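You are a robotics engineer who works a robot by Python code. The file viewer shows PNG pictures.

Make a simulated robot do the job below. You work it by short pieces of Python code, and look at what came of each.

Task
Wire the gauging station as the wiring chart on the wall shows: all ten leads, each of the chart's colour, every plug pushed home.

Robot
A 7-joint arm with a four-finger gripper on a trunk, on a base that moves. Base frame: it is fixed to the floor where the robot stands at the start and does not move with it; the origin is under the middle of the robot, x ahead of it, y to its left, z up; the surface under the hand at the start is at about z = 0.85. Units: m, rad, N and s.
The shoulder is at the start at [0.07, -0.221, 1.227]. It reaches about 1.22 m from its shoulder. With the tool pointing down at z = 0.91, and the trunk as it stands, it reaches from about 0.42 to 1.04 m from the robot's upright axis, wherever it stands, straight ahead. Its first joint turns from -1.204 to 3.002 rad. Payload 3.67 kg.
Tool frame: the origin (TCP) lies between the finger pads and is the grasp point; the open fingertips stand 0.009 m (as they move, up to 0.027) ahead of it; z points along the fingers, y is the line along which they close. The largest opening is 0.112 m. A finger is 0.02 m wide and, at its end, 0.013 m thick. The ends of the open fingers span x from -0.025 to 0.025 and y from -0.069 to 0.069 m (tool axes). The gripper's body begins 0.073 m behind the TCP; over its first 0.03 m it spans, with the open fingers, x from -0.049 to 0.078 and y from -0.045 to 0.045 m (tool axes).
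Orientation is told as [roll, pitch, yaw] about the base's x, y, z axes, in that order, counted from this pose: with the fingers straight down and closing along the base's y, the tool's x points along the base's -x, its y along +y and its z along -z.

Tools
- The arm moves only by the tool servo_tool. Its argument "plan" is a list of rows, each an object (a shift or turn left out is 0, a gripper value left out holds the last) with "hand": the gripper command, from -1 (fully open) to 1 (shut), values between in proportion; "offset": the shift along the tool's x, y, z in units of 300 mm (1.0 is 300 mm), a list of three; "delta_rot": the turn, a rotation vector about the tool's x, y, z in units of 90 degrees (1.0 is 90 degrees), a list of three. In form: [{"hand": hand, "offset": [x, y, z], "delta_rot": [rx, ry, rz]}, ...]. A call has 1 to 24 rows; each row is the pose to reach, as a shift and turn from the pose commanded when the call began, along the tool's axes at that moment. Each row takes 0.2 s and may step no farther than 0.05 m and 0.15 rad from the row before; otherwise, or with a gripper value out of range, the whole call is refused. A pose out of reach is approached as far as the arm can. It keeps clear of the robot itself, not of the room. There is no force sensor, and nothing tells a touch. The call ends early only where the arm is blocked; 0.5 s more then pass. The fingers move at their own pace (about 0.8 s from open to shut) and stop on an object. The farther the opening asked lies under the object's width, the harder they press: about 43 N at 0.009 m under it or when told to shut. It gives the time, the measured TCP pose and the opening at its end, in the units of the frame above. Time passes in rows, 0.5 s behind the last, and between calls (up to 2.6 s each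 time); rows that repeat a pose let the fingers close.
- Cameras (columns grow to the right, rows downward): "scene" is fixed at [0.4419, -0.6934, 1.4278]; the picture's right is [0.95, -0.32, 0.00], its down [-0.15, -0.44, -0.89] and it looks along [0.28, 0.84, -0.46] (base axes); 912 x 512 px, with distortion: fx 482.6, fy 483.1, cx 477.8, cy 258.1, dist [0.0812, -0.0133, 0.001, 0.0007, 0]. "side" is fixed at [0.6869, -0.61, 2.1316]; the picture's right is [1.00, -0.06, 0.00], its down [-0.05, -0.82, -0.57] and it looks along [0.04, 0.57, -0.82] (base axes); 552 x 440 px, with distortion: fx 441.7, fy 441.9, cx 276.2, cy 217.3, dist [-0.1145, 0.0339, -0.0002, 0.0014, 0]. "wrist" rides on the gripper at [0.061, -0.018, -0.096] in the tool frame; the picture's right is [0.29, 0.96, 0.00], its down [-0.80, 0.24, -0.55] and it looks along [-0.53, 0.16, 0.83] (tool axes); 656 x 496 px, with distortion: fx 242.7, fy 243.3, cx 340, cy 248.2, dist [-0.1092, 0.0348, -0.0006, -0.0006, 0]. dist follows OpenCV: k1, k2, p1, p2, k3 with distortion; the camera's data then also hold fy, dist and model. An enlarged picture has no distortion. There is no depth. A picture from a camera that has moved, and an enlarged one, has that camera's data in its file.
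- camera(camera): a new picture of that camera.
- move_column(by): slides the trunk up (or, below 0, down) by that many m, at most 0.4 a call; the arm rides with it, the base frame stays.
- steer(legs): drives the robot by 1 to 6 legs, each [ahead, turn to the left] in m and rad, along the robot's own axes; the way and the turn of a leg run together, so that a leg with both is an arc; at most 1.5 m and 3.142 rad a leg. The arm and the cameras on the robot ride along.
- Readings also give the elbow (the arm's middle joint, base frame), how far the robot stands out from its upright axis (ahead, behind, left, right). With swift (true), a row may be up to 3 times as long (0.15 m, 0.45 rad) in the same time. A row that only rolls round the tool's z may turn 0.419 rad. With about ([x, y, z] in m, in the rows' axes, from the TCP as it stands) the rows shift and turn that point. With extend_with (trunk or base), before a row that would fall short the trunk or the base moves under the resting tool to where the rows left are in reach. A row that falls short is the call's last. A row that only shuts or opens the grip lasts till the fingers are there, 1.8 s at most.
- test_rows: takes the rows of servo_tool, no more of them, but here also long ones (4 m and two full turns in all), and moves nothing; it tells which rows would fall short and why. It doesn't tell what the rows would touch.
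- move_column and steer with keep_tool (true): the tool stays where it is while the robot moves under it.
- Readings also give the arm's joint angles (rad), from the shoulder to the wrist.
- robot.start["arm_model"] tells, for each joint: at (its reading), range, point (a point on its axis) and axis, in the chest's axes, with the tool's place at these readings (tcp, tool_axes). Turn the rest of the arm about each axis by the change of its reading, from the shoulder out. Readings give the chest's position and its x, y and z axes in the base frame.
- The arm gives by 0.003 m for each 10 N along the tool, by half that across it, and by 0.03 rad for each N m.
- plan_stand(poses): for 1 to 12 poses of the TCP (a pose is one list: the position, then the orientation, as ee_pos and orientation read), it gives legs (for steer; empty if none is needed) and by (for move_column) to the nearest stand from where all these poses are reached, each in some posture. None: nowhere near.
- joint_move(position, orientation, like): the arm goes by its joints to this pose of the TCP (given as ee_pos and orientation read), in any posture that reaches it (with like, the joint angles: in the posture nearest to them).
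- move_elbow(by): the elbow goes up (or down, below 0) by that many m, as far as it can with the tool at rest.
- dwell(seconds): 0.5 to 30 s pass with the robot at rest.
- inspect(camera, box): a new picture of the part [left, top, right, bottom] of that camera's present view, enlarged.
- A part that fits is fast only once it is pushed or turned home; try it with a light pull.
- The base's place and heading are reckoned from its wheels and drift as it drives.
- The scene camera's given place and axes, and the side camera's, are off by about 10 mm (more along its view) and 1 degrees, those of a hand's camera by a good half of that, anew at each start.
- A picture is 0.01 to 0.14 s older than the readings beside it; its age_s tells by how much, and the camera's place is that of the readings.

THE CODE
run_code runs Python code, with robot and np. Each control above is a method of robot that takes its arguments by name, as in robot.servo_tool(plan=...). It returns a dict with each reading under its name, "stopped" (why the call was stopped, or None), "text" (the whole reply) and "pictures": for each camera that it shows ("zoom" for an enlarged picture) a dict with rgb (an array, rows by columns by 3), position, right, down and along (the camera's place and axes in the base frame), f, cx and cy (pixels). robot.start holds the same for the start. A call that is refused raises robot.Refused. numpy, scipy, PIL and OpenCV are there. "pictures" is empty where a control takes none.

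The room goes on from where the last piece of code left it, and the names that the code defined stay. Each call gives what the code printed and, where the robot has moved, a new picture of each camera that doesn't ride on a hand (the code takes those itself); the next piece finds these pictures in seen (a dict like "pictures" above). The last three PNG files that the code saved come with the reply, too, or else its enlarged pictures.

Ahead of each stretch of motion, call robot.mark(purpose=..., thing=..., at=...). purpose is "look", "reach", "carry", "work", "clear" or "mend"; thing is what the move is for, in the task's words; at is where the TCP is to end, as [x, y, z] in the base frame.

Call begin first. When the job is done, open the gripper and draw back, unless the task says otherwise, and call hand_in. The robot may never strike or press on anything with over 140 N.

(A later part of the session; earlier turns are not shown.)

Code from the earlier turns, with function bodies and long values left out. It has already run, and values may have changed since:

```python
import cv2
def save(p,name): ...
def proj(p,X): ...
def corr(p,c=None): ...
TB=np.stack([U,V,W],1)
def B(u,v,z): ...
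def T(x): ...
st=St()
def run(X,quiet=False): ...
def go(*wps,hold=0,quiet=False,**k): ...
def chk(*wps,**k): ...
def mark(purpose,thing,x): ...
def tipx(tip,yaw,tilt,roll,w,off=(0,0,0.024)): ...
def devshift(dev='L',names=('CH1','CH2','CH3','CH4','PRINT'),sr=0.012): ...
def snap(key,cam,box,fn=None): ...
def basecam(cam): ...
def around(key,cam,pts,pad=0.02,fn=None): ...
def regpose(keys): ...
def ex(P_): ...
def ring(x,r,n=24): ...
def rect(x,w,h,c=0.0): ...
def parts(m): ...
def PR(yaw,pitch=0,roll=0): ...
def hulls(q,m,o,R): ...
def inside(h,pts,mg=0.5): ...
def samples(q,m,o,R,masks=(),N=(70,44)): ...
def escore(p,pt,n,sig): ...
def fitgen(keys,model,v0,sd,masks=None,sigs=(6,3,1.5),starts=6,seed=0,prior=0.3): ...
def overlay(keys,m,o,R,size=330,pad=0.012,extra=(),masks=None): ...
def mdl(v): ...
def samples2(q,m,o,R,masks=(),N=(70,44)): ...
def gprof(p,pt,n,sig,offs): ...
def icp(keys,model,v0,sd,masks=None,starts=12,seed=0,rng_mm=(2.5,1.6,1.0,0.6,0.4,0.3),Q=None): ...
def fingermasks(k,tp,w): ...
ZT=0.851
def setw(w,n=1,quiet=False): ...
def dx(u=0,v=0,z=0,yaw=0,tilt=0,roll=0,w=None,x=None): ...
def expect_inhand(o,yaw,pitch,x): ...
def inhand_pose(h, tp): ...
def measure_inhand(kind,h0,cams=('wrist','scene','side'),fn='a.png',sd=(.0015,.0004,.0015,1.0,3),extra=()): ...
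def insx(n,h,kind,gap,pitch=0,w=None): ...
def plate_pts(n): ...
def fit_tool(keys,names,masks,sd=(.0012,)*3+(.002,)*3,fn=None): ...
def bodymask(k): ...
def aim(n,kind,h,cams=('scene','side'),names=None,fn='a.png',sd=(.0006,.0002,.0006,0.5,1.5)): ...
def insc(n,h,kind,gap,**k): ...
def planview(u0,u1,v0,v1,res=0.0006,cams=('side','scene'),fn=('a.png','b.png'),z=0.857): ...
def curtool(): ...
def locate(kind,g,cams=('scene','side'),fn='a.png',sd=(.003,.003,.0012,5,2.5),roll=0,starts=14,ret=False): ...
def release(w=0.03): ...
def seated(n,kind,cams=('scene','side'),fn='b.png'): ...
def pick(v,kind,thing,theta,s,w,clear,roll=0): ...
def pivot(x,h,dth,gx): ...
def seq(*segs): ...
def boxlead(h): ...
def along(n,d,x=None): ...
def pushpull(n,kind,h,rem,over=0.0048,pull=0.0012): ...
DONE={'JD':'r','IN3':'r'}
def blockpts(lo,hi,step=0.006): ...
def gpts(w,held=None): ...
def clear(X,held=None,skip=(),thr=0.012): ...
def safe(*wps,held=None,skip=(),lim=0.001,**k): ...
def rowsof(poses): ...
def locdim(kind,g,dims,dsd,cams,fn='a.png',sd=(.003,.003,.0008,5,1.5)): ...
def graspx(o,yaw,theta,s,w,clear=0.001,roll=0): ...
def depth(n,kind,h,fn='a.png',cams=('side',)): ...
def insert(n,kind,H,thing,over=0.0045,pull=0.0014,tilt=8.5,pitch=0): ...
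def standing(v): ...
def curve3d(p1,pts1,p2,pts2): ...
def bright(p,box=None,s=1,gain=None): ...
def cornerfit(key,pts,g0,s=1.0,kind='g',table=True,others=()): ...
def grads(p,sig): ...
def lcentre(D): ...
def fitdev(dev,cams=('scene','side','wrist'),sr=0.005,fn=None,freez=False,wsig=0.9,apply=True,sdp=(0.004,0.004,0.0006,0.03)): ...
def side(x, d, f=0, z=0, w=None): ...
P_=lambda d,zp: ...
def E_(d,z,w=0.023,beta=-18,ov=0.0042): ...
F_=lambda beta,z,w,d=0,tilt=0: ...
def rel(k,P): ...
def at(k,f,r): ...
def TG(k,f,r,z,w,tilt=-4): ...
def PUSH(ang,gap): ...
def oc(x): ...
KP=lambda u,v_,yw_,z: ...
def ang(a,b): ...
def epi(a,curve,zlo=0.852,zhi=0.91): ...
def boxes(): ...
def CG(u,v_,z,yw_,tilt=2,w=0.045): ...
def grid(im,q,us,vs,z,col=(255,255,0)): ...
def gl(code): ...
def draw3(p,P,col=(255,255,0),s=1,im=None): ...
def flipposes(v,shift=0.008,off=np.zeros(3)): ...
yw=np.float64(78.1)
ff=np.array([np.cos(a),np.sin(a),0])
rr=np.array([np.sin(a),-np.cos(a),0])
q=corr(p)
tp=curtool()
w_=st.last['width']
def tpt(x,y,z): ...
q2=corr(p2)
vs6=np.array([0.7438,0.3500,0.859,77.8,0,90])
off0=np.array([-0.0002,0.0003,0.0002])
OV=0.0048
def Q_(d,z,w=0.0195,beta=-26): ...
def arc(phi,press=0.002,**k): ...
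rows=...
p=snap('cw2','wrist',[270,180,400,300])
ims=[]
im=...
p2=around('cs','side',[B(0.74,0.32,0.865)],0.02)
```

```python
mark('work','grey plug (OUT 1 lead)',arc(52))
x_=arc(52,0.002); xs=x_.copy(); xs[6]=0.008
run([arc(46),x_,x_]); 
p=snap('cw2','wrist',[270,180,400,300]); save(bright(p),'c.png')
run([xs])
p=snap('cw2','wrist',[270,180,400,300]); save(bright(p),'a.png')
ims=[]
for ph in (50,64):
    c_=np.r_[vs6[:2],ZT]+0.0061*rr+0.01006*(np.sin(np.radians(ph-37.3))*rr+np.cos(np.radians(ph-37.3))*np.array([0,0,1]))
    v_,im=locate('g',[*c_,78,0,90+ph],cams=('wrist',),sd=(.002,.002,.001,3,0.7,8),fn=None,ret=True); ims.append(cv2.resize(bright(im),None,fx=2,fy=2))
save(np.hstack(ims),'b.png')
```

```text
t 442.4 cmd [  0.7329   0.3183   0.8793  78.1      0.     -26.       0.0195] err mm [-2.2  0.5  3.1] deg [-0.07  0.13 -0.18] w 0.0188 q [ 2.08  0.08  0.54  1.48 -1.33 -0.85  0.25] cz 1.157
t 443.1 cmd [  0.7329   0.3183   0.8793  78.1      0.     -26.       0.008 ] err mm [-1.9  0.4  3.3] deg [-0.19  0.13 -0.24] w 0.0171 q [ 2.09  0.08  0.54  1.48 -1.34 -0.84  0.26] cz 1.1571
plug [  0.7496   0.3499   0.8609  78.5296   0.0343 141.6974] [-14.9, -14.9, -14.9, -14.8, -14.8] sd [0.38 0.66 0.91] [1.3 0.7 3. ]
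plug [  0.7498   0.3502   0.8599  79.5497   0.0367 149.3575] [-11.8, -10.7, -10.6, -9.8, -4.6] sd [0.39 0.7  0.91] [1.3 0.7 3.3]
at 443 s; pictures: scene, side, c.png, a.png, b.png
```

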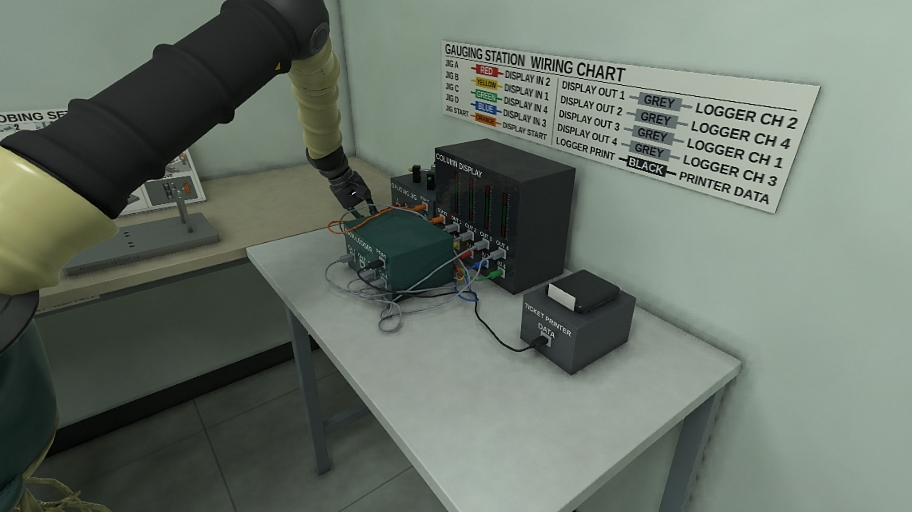

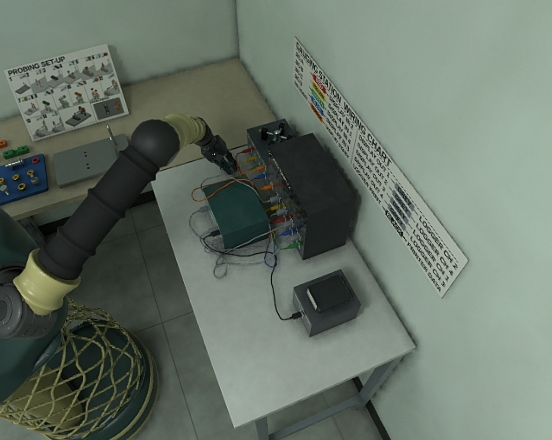

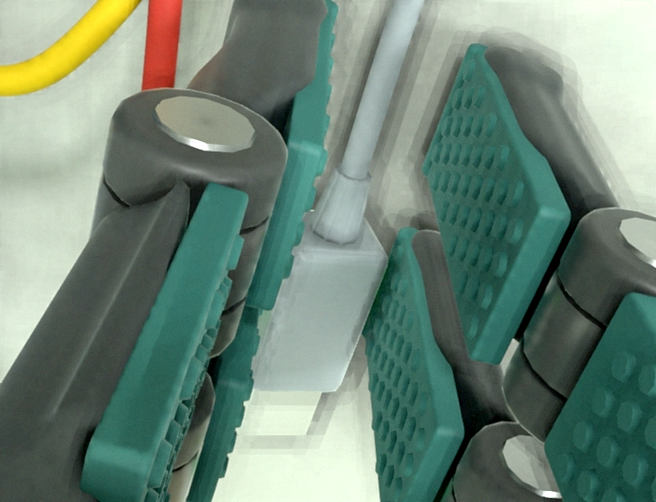

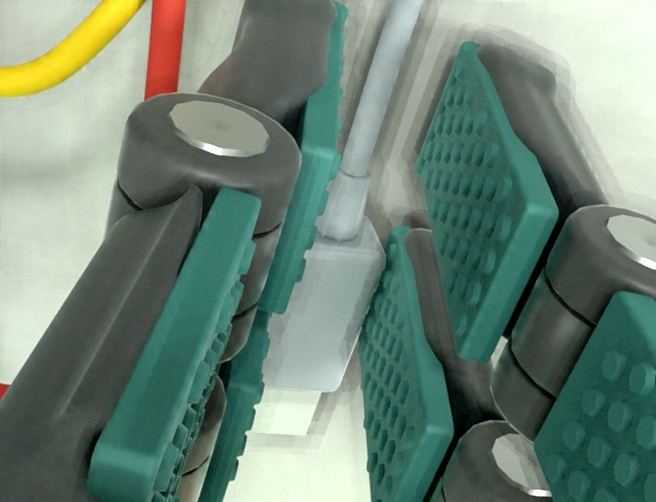

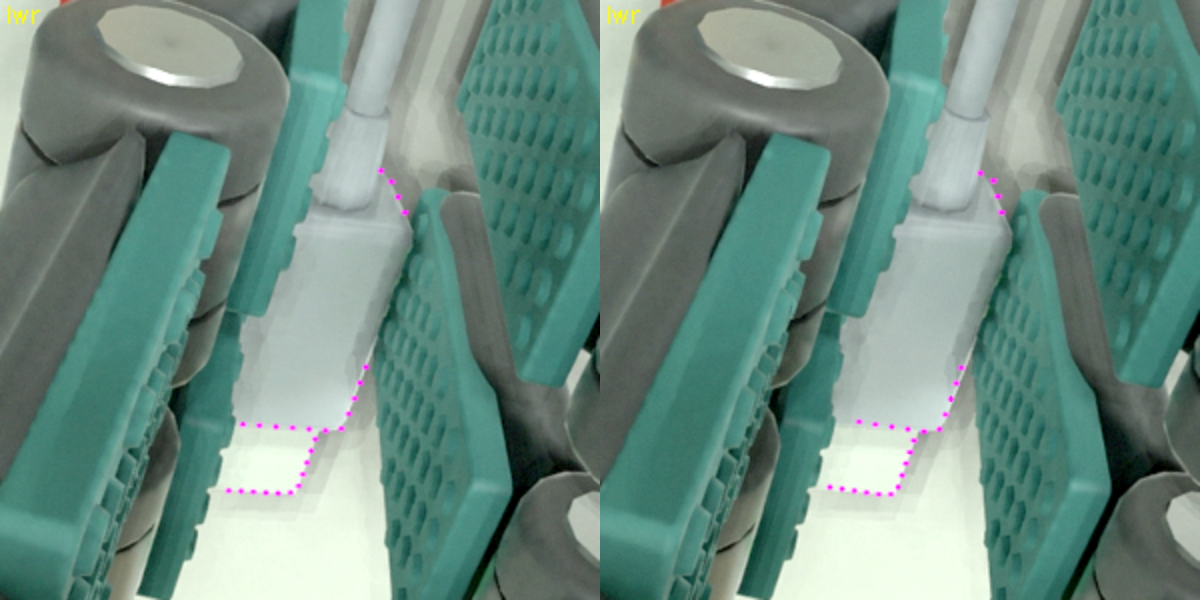

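```python
tp=curtool(); cm=B(0.7496,0.3499,0.8609)-0.018*(TB@ff); ct=tp[1].T@(cm-tp[0]); print('plug centre in tool',ct)
c0=T(cm)
def G_(beta,d,zc,w,tilt=0): return tipx(np.r_[c0[:2],ZT+zc]+d*rr-off0,yw,tilt,beta,w,off=tuple(ct))
vflat=np.r_[(c0-0.016*rr+0.018*ff)[:2],0.8571,yw,0]
gfin=graspx(vflat,yw,1,0.008,0.019,0.001); gfin[:3]-=off0
rows=[G_(-24,-0.002,0.0100,0.008),G_(-18,-0.006,0.0105,0.008),G_(-11,-0.011,0.0100,0.008),G_(-4,-0.015,0.0088,0.008),G_(0,-0.016,0.0074,0.008)]
print(np.round(rows[-1],4),np.round(gfin,4))
mark('work','grey plug (OUT 1 lead)',gfin)
run(rows)
p=snap('cw2','wrist',[270,180,400,300]); save(bright(p),'c.png')
```

```text
plug centre in tool [-0.0163 -0.0008  0.023 ]
[ 0.7263  0.3195  0.8812 78.1     0.      0.      0.008 ] [ 0.7272  0.3202  0.879  78.1     1.      0.      0.019 ]
t 444.5 cmd [ 0.7263  0.3195  0.8812 78.1     0.      0.      0.008 ] err mm [0.1 0.3 2. ] deg [0.04 0.34 0.23] w 0.0167 q [ 1.93  0.26  0.78  1.28 -0.96 -1.07 -0.2 ] cz 1.1571
at 444 s; pictures: scene, side, c.png
```

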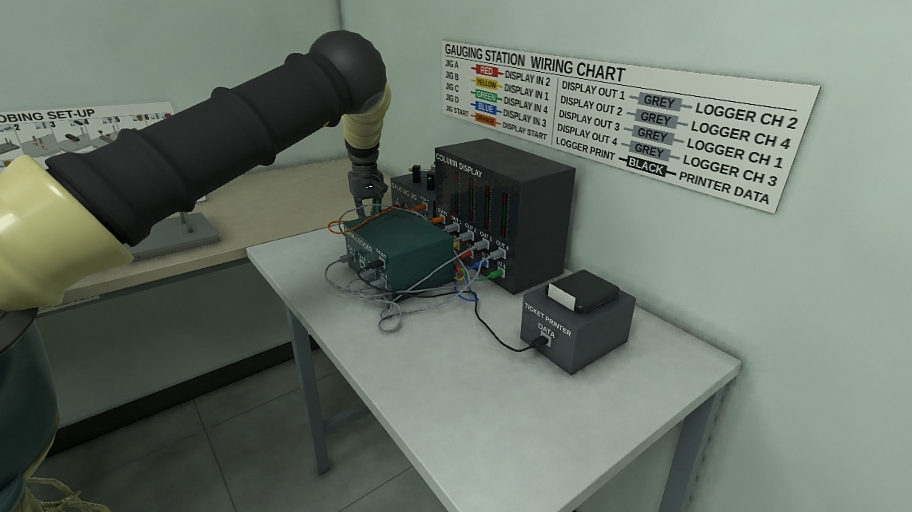

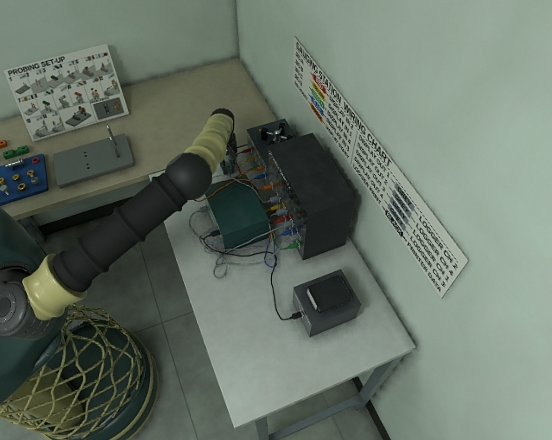

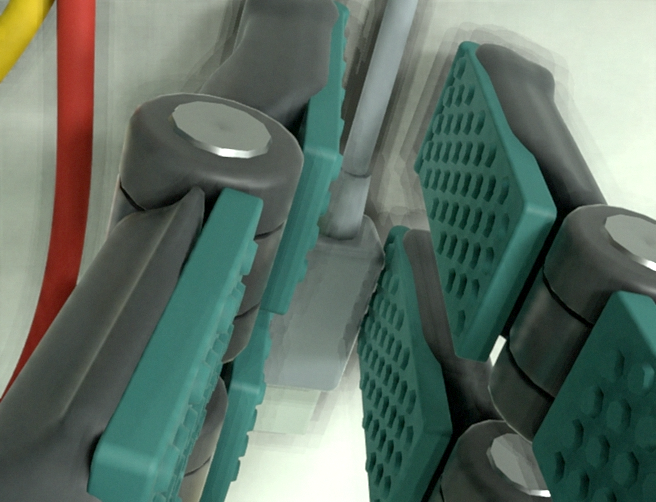

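```python
mark('reach','grey plug (OUT 1 lead)',gfin)
gf=gfin.copy(); gf[2]-=0.0006
run([dx(w=0.0188),dx(x=gf,z=0.001,w=0.0188),dx(x=gf,w=0.0188),dx(x=gf,w=0.0188)])
v_,im=locate('g',np.r_[vflat,0],cams=('wrist',),sd=(.002,.002,.0003,2,0.7,4),fn=None,ret=True); save(cv2.resize(bright(im),None,fx=2,fy=2),'b.png')
setw(0.005)
p=snap('cw2','wrist',[270,180,400,300]); save(bright(p),'c.png')
h0=expect_inhand(v_[:3],v_[3],0,np.r_[T(curtool()[0]),st.x[3:]]); h0[1]=0; h0[3]=0; print(h0)
h1=measure_inhand('g',h0,cams=('wrist',),fn='a.png')
```

```text
t 445.4 cmd [ 0.7272  0.3202  0.8784 78.1     1.      0.      0.0188] err mm [0.5 0.5 0.4] deg [ 0.1  -0.03  0.11] w 0.0183 q [ 1.93  0.26  0.78  1.28 -0.96 -1.06 -0.2 ] cz 1.157
plug [ 0.7335  0.3545  0.8571 78.8051  0.0854  0.356 ] [-14.6, -14.6, -14.6, -14.6, -14.6] sd [0.22 0.4  0.3 ] [1.  0.7 2.4]
t 446.0 cmd [ 0.7272  0.3202  0.8784 78.1     1.      0.      0.005 ] err mm [-0.7 -1.1  0.7] deg [ 0.1  -0.03  0.11] w 0.016 q [ 1.93  0.26  0.78  1.29 -0.96 -1.06 -0.2 ] cz 1.157
[-0.0349  0.      0.0221  0.      1.    ]
in hand [-34.8   0.1  21.9] [0.2 0.2] expected [-34.9   0.   22.1] [0. 1.] [-11.3, -11.3, -11.3, -11.3, -11.3] sd [0.74 0.27 0.91] [0.9 1.5]
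at 446 s; pictures: scene, side, b.png, c.png, a.png
```

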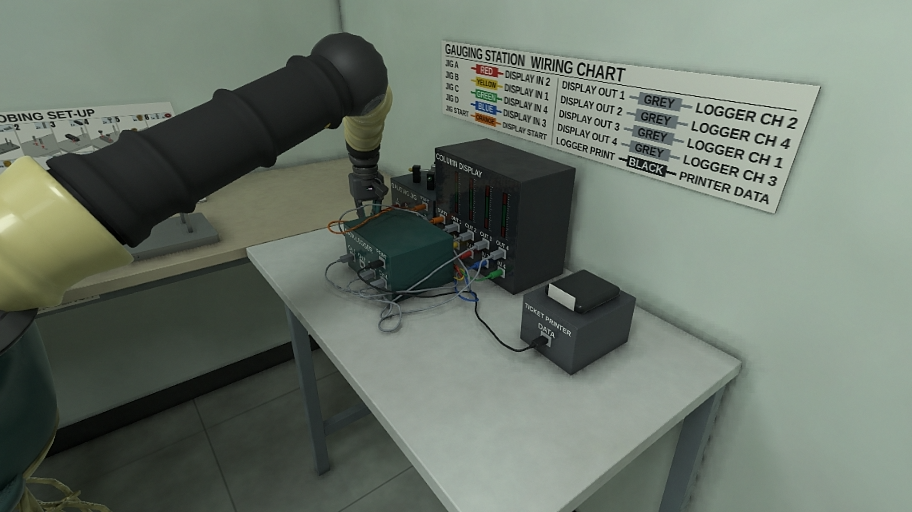

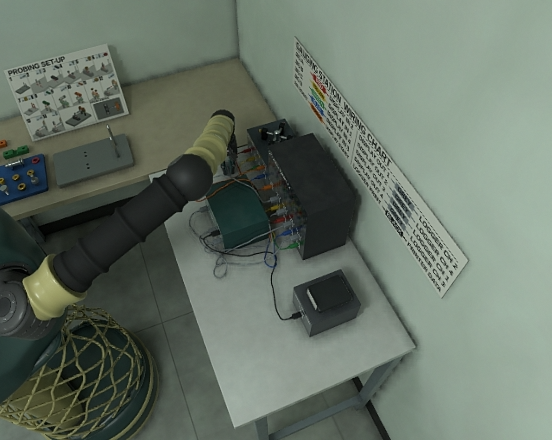

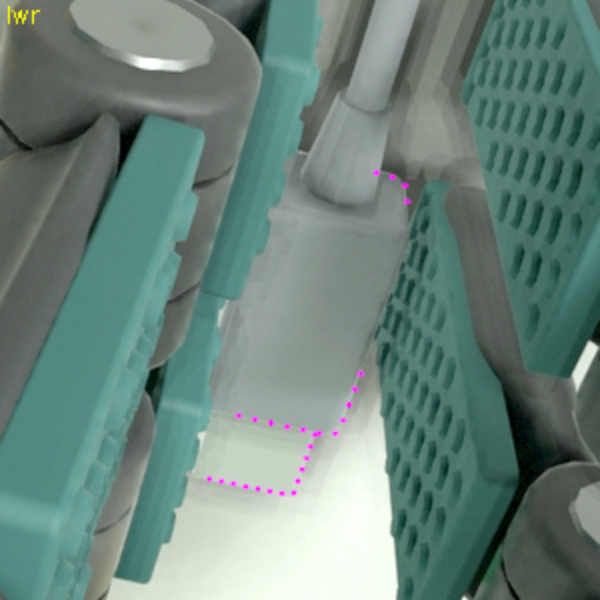

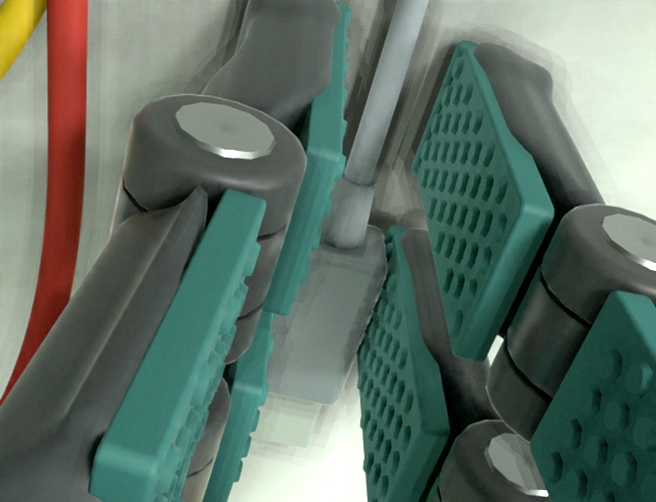

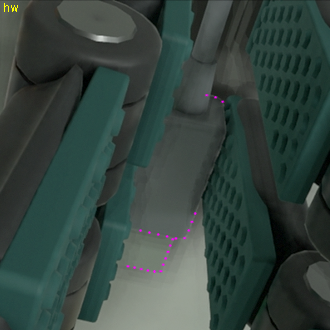

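```python
h0=np.array([-0.0348,0,0.022,0,0.7]); ws=st.x[6]
wp=[np.array([0.712,0.318,0.94,74,1,0,ws]),np.array([0.68,0.285,1.06,25,1,0,ws]),np.array([0.645,0.19,1.09,5,1,0,ws]),np.array([0.60,0.10,1.07,0,1,0,ws])]
mark('carry','grey plug (OUT 1 lead) to CH 2',insc('CH2',h0,'g',0.012))
safe(*wp,held=('g',h0),v=0.024,blend=0.03)
p=robot.camera(camera='wrist')['pictures']['wrist']; save(p,'a.png')
p1=around('cc','scene',[B(0.50,0.25,0.88),B(0.8,0.03,0.95),B(0.55,0.15,1.08),B(0.5,0.0,0.86)],0.02); save(bright(p1),'b.png')
p2=around('cs','side',[B(0.50,0.3,0.88),B(0.8,0.03,0.95),B(0.55,0.15,1.08),B(0.5,0.0,0.86)],0.02); save(bright(p2),'c.png')
```

```text
clear {} | every row is in reach
t 450.5 cmd [0.6   0.1   1.07  0.    1.    0.    0.005] err mm [-0.6  1.1  1.5] deg [-0.07 -0.31 -0.23] w 0.0165 q [ 2.59  0.45  0.43  1.92 -0.76 -0.97  1.1 ] cz 1.1565
at 450 s; pictures: scene, side, a.png, b.png, c.png
```

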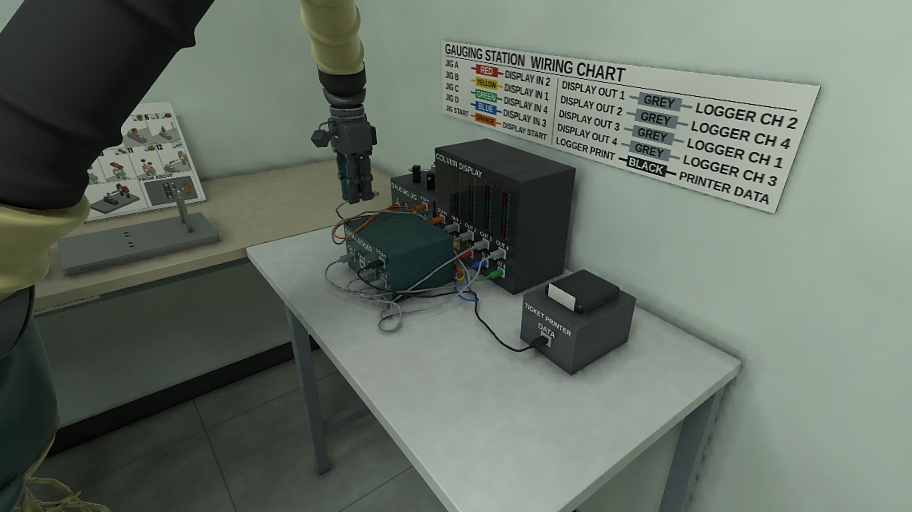

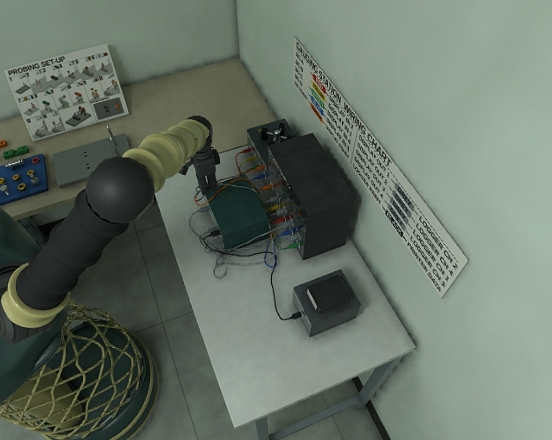

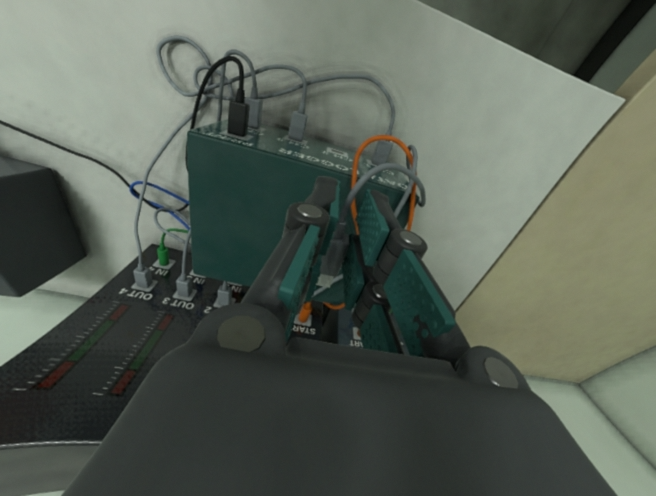

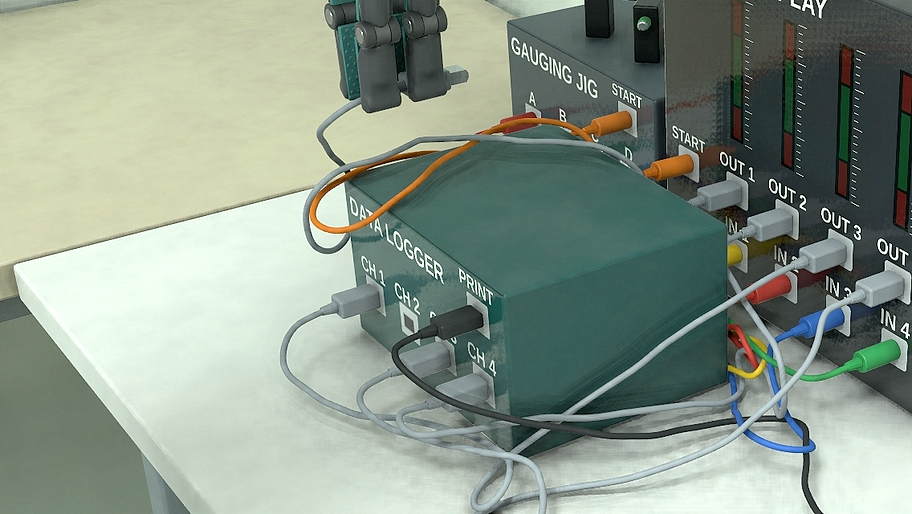

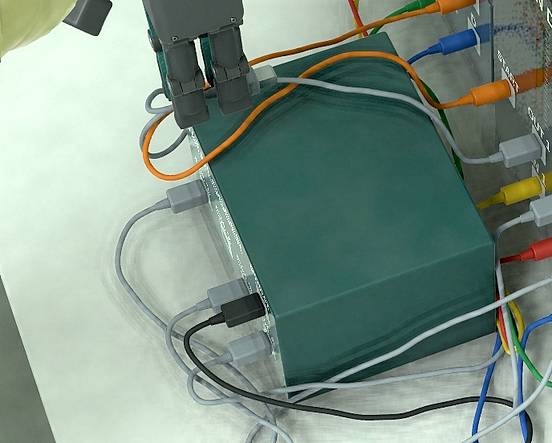

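```python
p=snap('cw','wrist',[325,115,455,245]); save(bright(p),'a.png')
p1=around('cc','scene',[B(0.56,0.18,0.92),B(0.6,0.15,1.04)],0.03); save(bright(p1),'b.png')
p2=around('cs','side',[B(0.56,0.18,0.92),B(0.6,0.15,1.0)],0.03); save(bright(p2,s=2),'c.png')
```

```text
at 450 s; pictures: a.png, b.png, c.png
```

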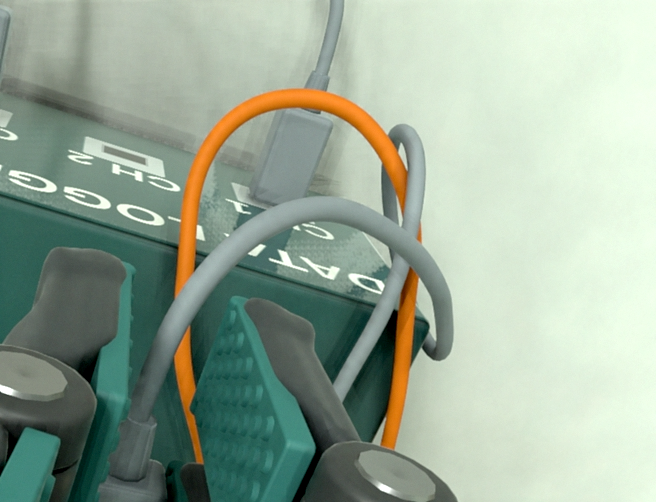

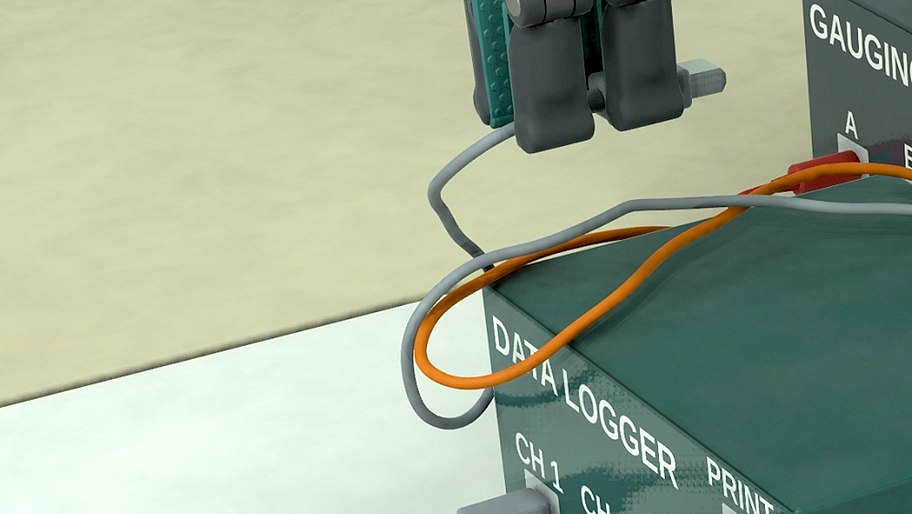

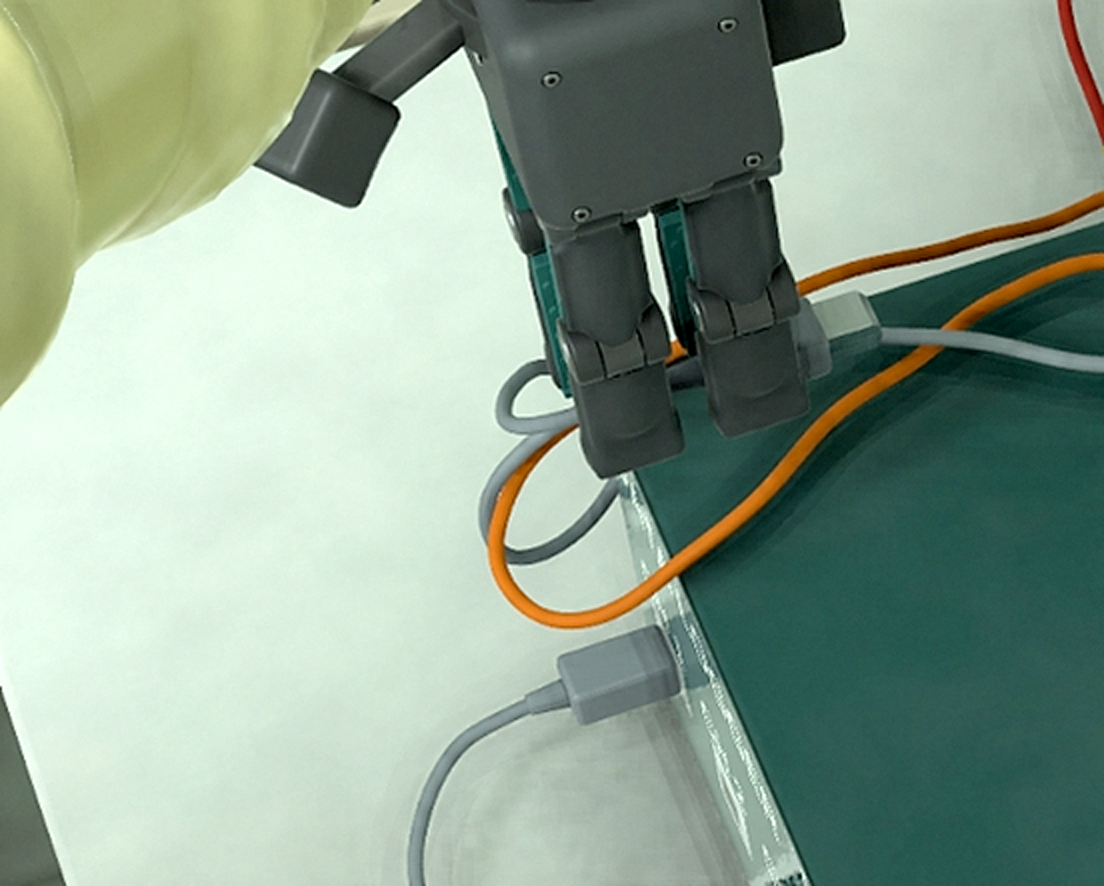

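```python
st.off=np.array([-0.001,0.0008,0.0005]); st.doff=np.zeros(3)
xi=insc('CH2',h0,'g',0.012); xi[6]=ws; print(xi)
wp=[np.array([0.52,0.092,1.035,0,1,0,ws]),np.array([0.518,0.092,0.93,0,1,0,ws]),xi]
mark('carry','grey plug (OUT 1 lead) to CH 2',xi)
safe(*wp,held=('g',h0),v=0.02,blend=0.025)
H=aim('CH2','g',h0,sd=(.0015,.0003,.0015,0.7,2))
p=snap('cw','wrist',[130,60,640,420]); save(bright(p),'b.png')
p1=around('cc','scene',[B(0.47,0.22,0.88),B(0.8,0.03,0.95),B(0.55,0.15,1.02),B(0.5,0.0,0.86)],0.02); save(bright(p1),'c.png')
```

```text
[0.5341 0.0968 0.914  0.0245 0.7    0.     0.005 ]
clear {'plug/L': (11.0, 12)} | every row is in reach
t 453.3 cmd [0.5341 0.0968 0.914  0.0245 0.7    0.     0.005 ] err mm [-1.6  2.1  0.4] deg [-0.09 -0.13 -0.11] w 0.0165 q [ 2.45  0.35  0.34  2.1  -0.92 -0.62  1.31] cz 1.1568
tool fit: true-cmd mm [-1.3  1.   2.1] deg [-0.04 -0.13 -0.1 ] inliers 72 / 92
in hand [-34.6   0.1  21.5] [-0.2  0.7] was [-34.8   0.   22. ] [0.  0.7] [-55.4, -55.3, -55.3] | tip-socket mm (in,left,up) [-12.5   0.2   1.9] axis deg (left,up) [-0.3 -0.1]
at 453 s; pictures: scene, side, a.png, b.png, c.png
```

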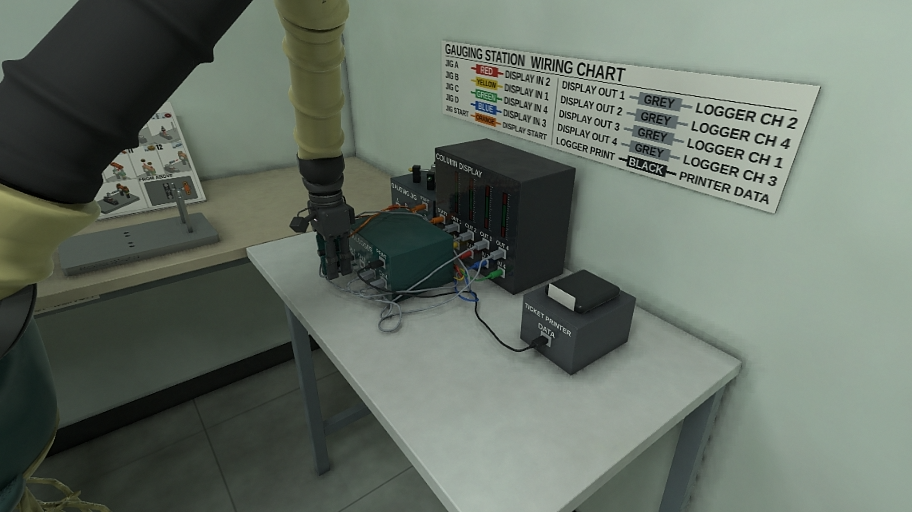

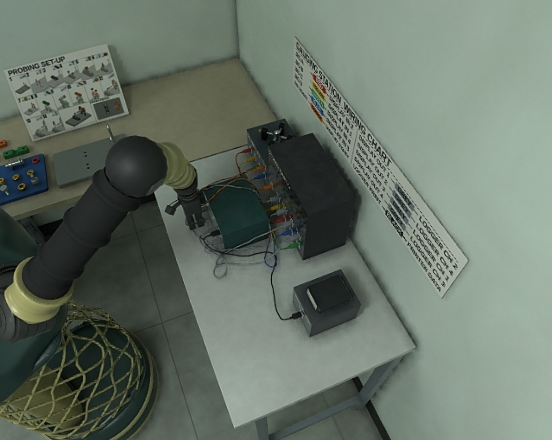

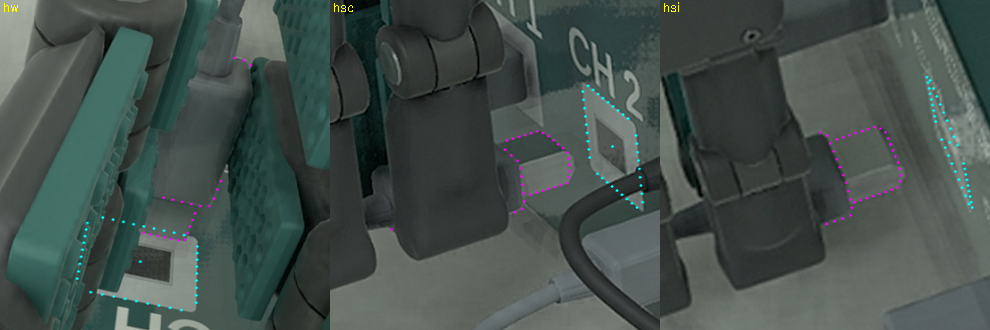

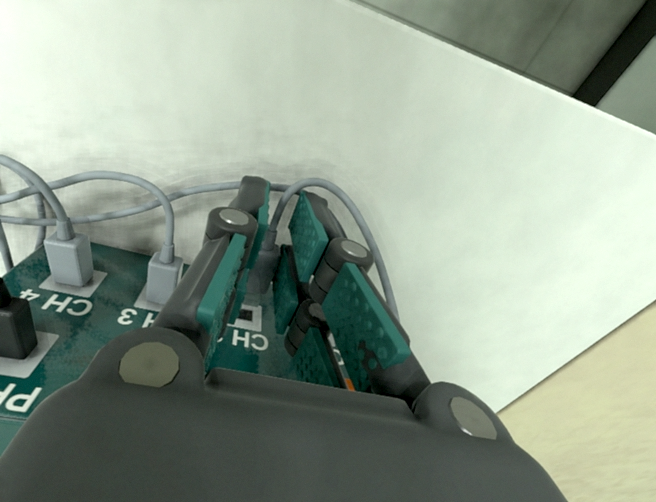

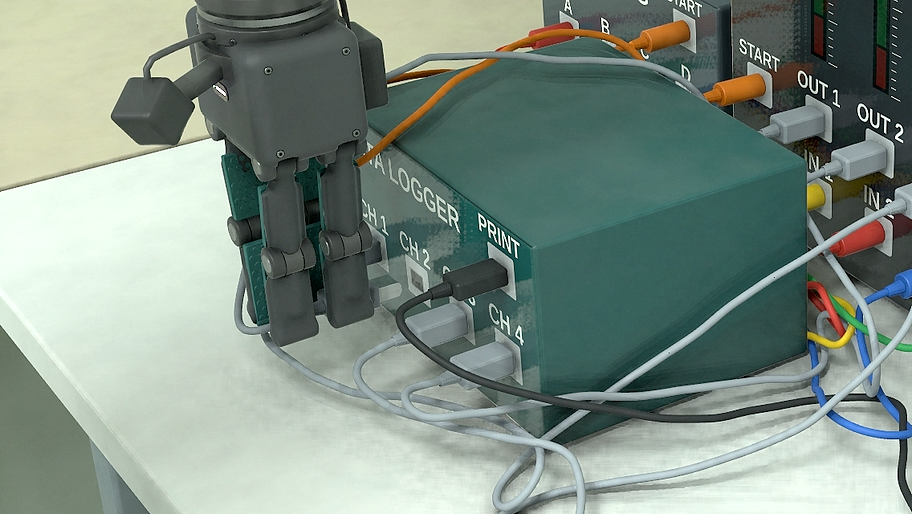

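```python
H=insert('CH2','g',H,'grey plug (OUT 1 lead) into CH 2',over=0.0042,pitch=0.5)
D_=fitdev('L',apply=False)
p=snap('cw','wrist',[130,60,640,420]); save(bright(p),'b.png')
p1=around('cc','scene',[B(0.47,0.22,0.88),B(0.8,0.03,0.95),B(0.55,0.15,1.02),B(0.5,0.0,0.86)],0.02); save(bright(p1),'c.png')
p2=around('cs','side',[B(0.5,0.25,0.9),B(0.65,0.05,0.97)],0.03); save(bright(p2),'a.png')
```

```text
t 455.1 cmd [0.5628 0.0964 0.9116 0.2836 1.2817 0.1045 0.005 ] err mm [-5.1  1.   1.9] deg [-0.01 -0.42  0.01] w 0.016 q [ 2.42  0.37  0.34  2.06 -0.93 -0.65  1.27] cz 1.1573
tool fit: true-cmd mm [-5.9  0.4  2.8] deg [ 0.04 -0.5   0.08] inliers 69 / 100
body front - socket mm (in,left,up) [-0.59 -0.47  0.43]
push deflection mm 4.7
tool fit: true-cmd mm [-0.1  0.6  2.7] deg [0.04 0.06 0.1 ] inliers 69 / 100
body front - socket mm (in,left,up) [-0.67 -0.3   0.63]
CH2 holds
L [('scene', 'CH4'), ('scene', 'PRINT'), ('wrist', 'CH4'), ('wrist', 'PRINT')]
 o [0.5924 0.0017 0.8929] yaw 0.02 shift mm [ 0.02 -0.01  0.02] sd [0.33 0.58 0.37] 1.72 deg wrist off [-0.  0.  0.] rms 0.23
 logger from start mm [-41.6   3.4]
at 456 s; pictures: scene, side, b.png, c.png, a.png
```

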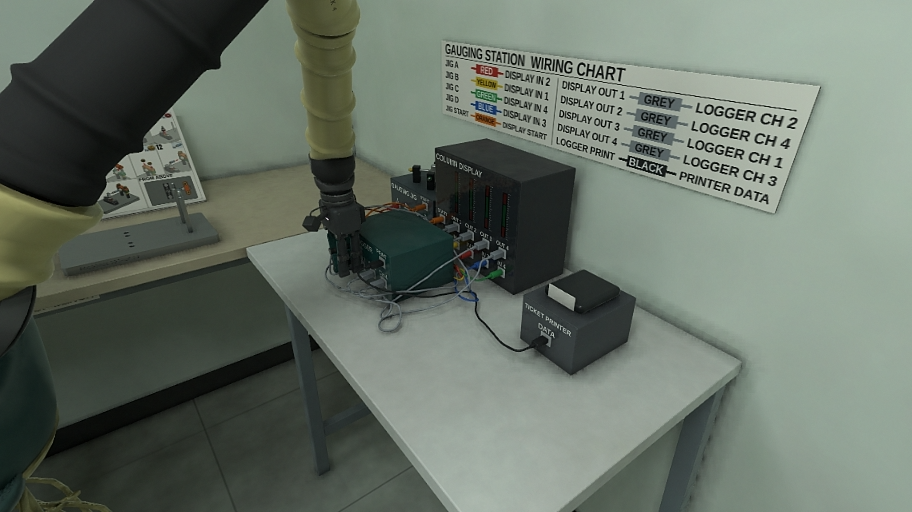

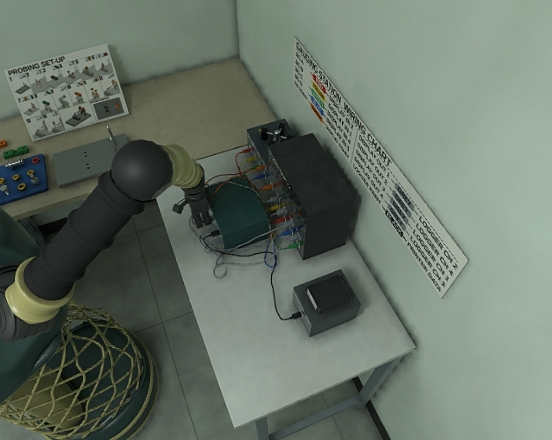

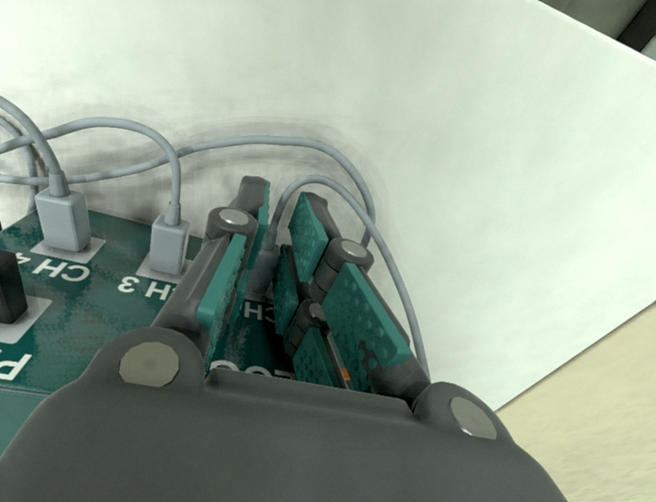

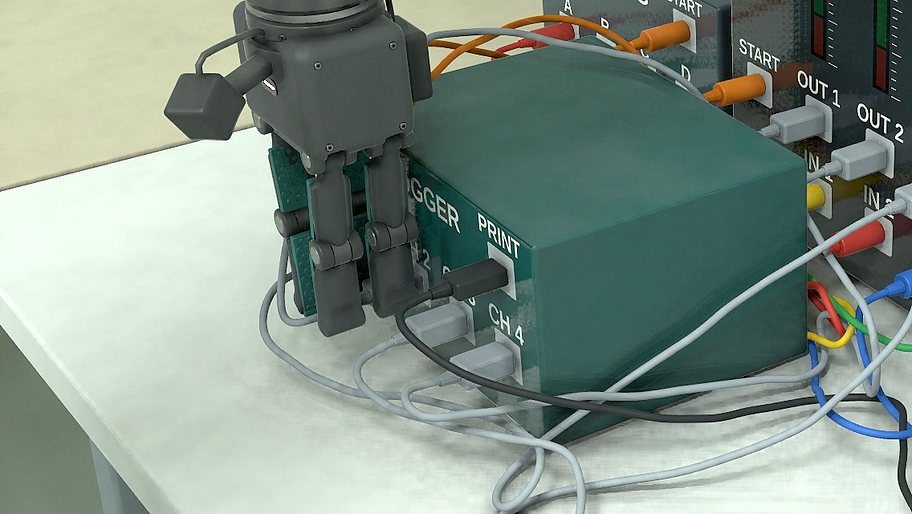

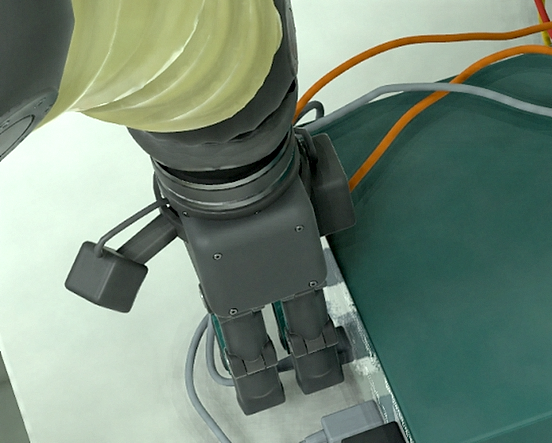

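```python
xa=dx(v=-0.0005,u=0.0005,w=0.024); x1=dx(v=-0.006,u=-0.006,z=0.042,w=0.024)
print(clear([xa,xa,x1],skip=('CH2',)))
mark('clear','grey plug (OUT 1 lead) in CH 2',x1)
run([xa]); go(dx(x=xa,z=0.016,v=-0.0005,u=-0.001),x1,v=0.018,blend=0.005,ramp=1.5)
p=snap('cw','wrist',[130,60,640,420]); save(bright(p),'b.png')
p1=around('cc','scene',[B(0.47,0.22,0.88),B(0.8,0.03,0.95),B(0.55,0.15,1.02),B(0.5,0.0,0.86)],0.02); save(bright(p1),'c.png')
im=seated('CH2','g',cams=('scene','wrist'),fn='a.png')
```

```text
{'fing/L': (8.6, 0), 'fing/CH3': (11.4, 2)}
t 456.5 cmd [0.5572 0.0959 0.9116 0.2836 1.2817 0.1045 0.024 ] err mm [-0.1 -1.   0.5] deg [ 0.1  -0.19 -0.28] w 0.024 q [ 2.43  0.36  0.33  2.06 -0.93 -0.64  1.28] cz 1.1574
t 457.8 cmd [0.5507 0.0904 0.9536 0.2836 1.2817 0.1045 0.024 ] err mm [ 0.1  1.  -0.3] deg [ 0.1  -0.31 -0.28] w 0.024 q [ 2.5   0.39  0.35  2.08 -0.9  -0.71  1.26] cz 1.1556
CH2 seated mm [-0.41 -0.34  0.06] [ 0.9 -0. ] [-56.3, -56.3] sd 0.15
at 458 s; pictures: scene, side, b.png, c.png, a.png
```

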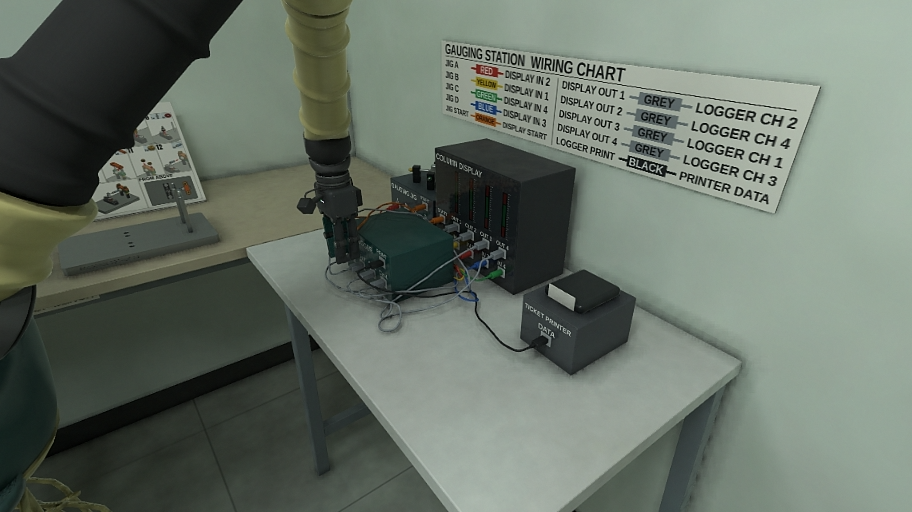

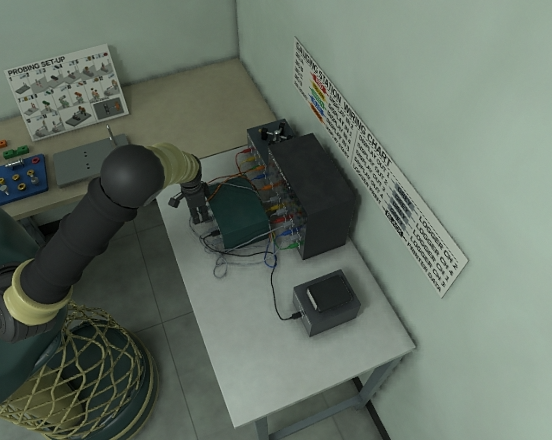

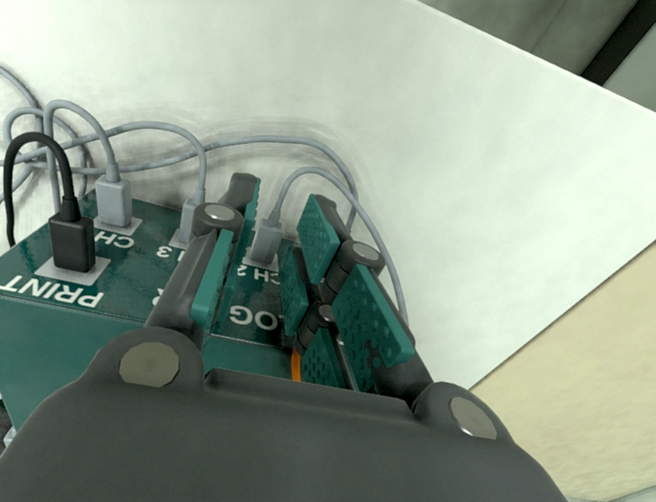

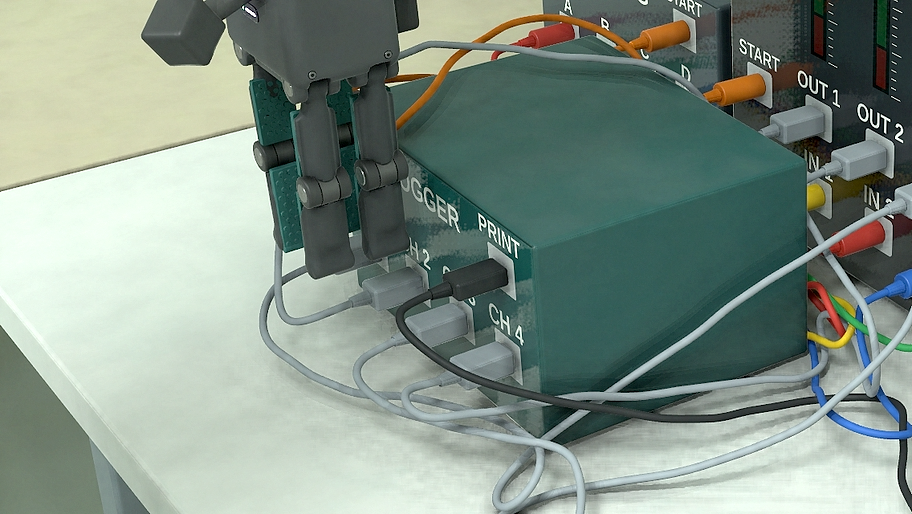

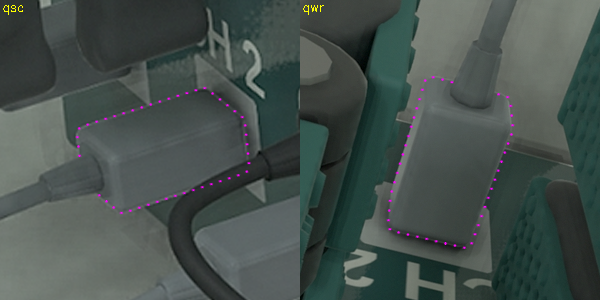

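```python
wp=[np.array([0.532,0.08,1.0,0,1,0,0.024]),np.array([0.52,0.075,1.04,0,1,0,0.03]),np.array([0.50,0.07,1.13,0,1,0,0.09])]
mark('clear','gauging station',wp[-1])
safe(*wp,v=0.024,blend=0.015)
p=robot.camera(camera='wrist')['pictures']['wrist']; save(p,'a.png')
p1=around('cc','scene',[B(0.47,0.22,0.88),B(0.83,0.36,0.95),B(0.83,-0.13,0.9),B(0.5,-0.12,0.86)],0.02); save(bright(p1),'b.png')
p2=around('cs','side',[B(0.47,0.22,0.88),B(0.83,0.36,0.95),B(0.83,-0.13,0.9),B(0.5,-0.12,0.86)],0.02); save(bright(p2,s=2),'c.png')
print(DONE)
```

```text
clear {} | every row is in reach
t 460.4 cmd [0.5  0.07 1.13 0.   1.   0.   0.09] err mm [0.2 0.2 0.1] deg [-0.01 -0.08  0.06] w 0.0905 q [ 2.8   0.5   0.44  2.12 -0.72 -1.    1.19] cz 1.1551
{'JD': 'r', 'IN3': 'r', 'IN1': 'r', 'JB': 'r', 'JC': 'r', 'IN2': 'r', 'JA': 'r', 'IN4': 'r', 'JS': 'o', 'DS': 'o', 'OUT1': 'g', 'OUT2': 'g', 'OUT4': 'g', 'OUT3': 'g', 'CH1': 'g', 'CH4': 'g', 'PRINT': 'k', 'DATA': 'k', 'CH3': 'g', 'CH2': 'g'}
at 460 s; pictures: scene, side, a.png, b.png, c.png
```

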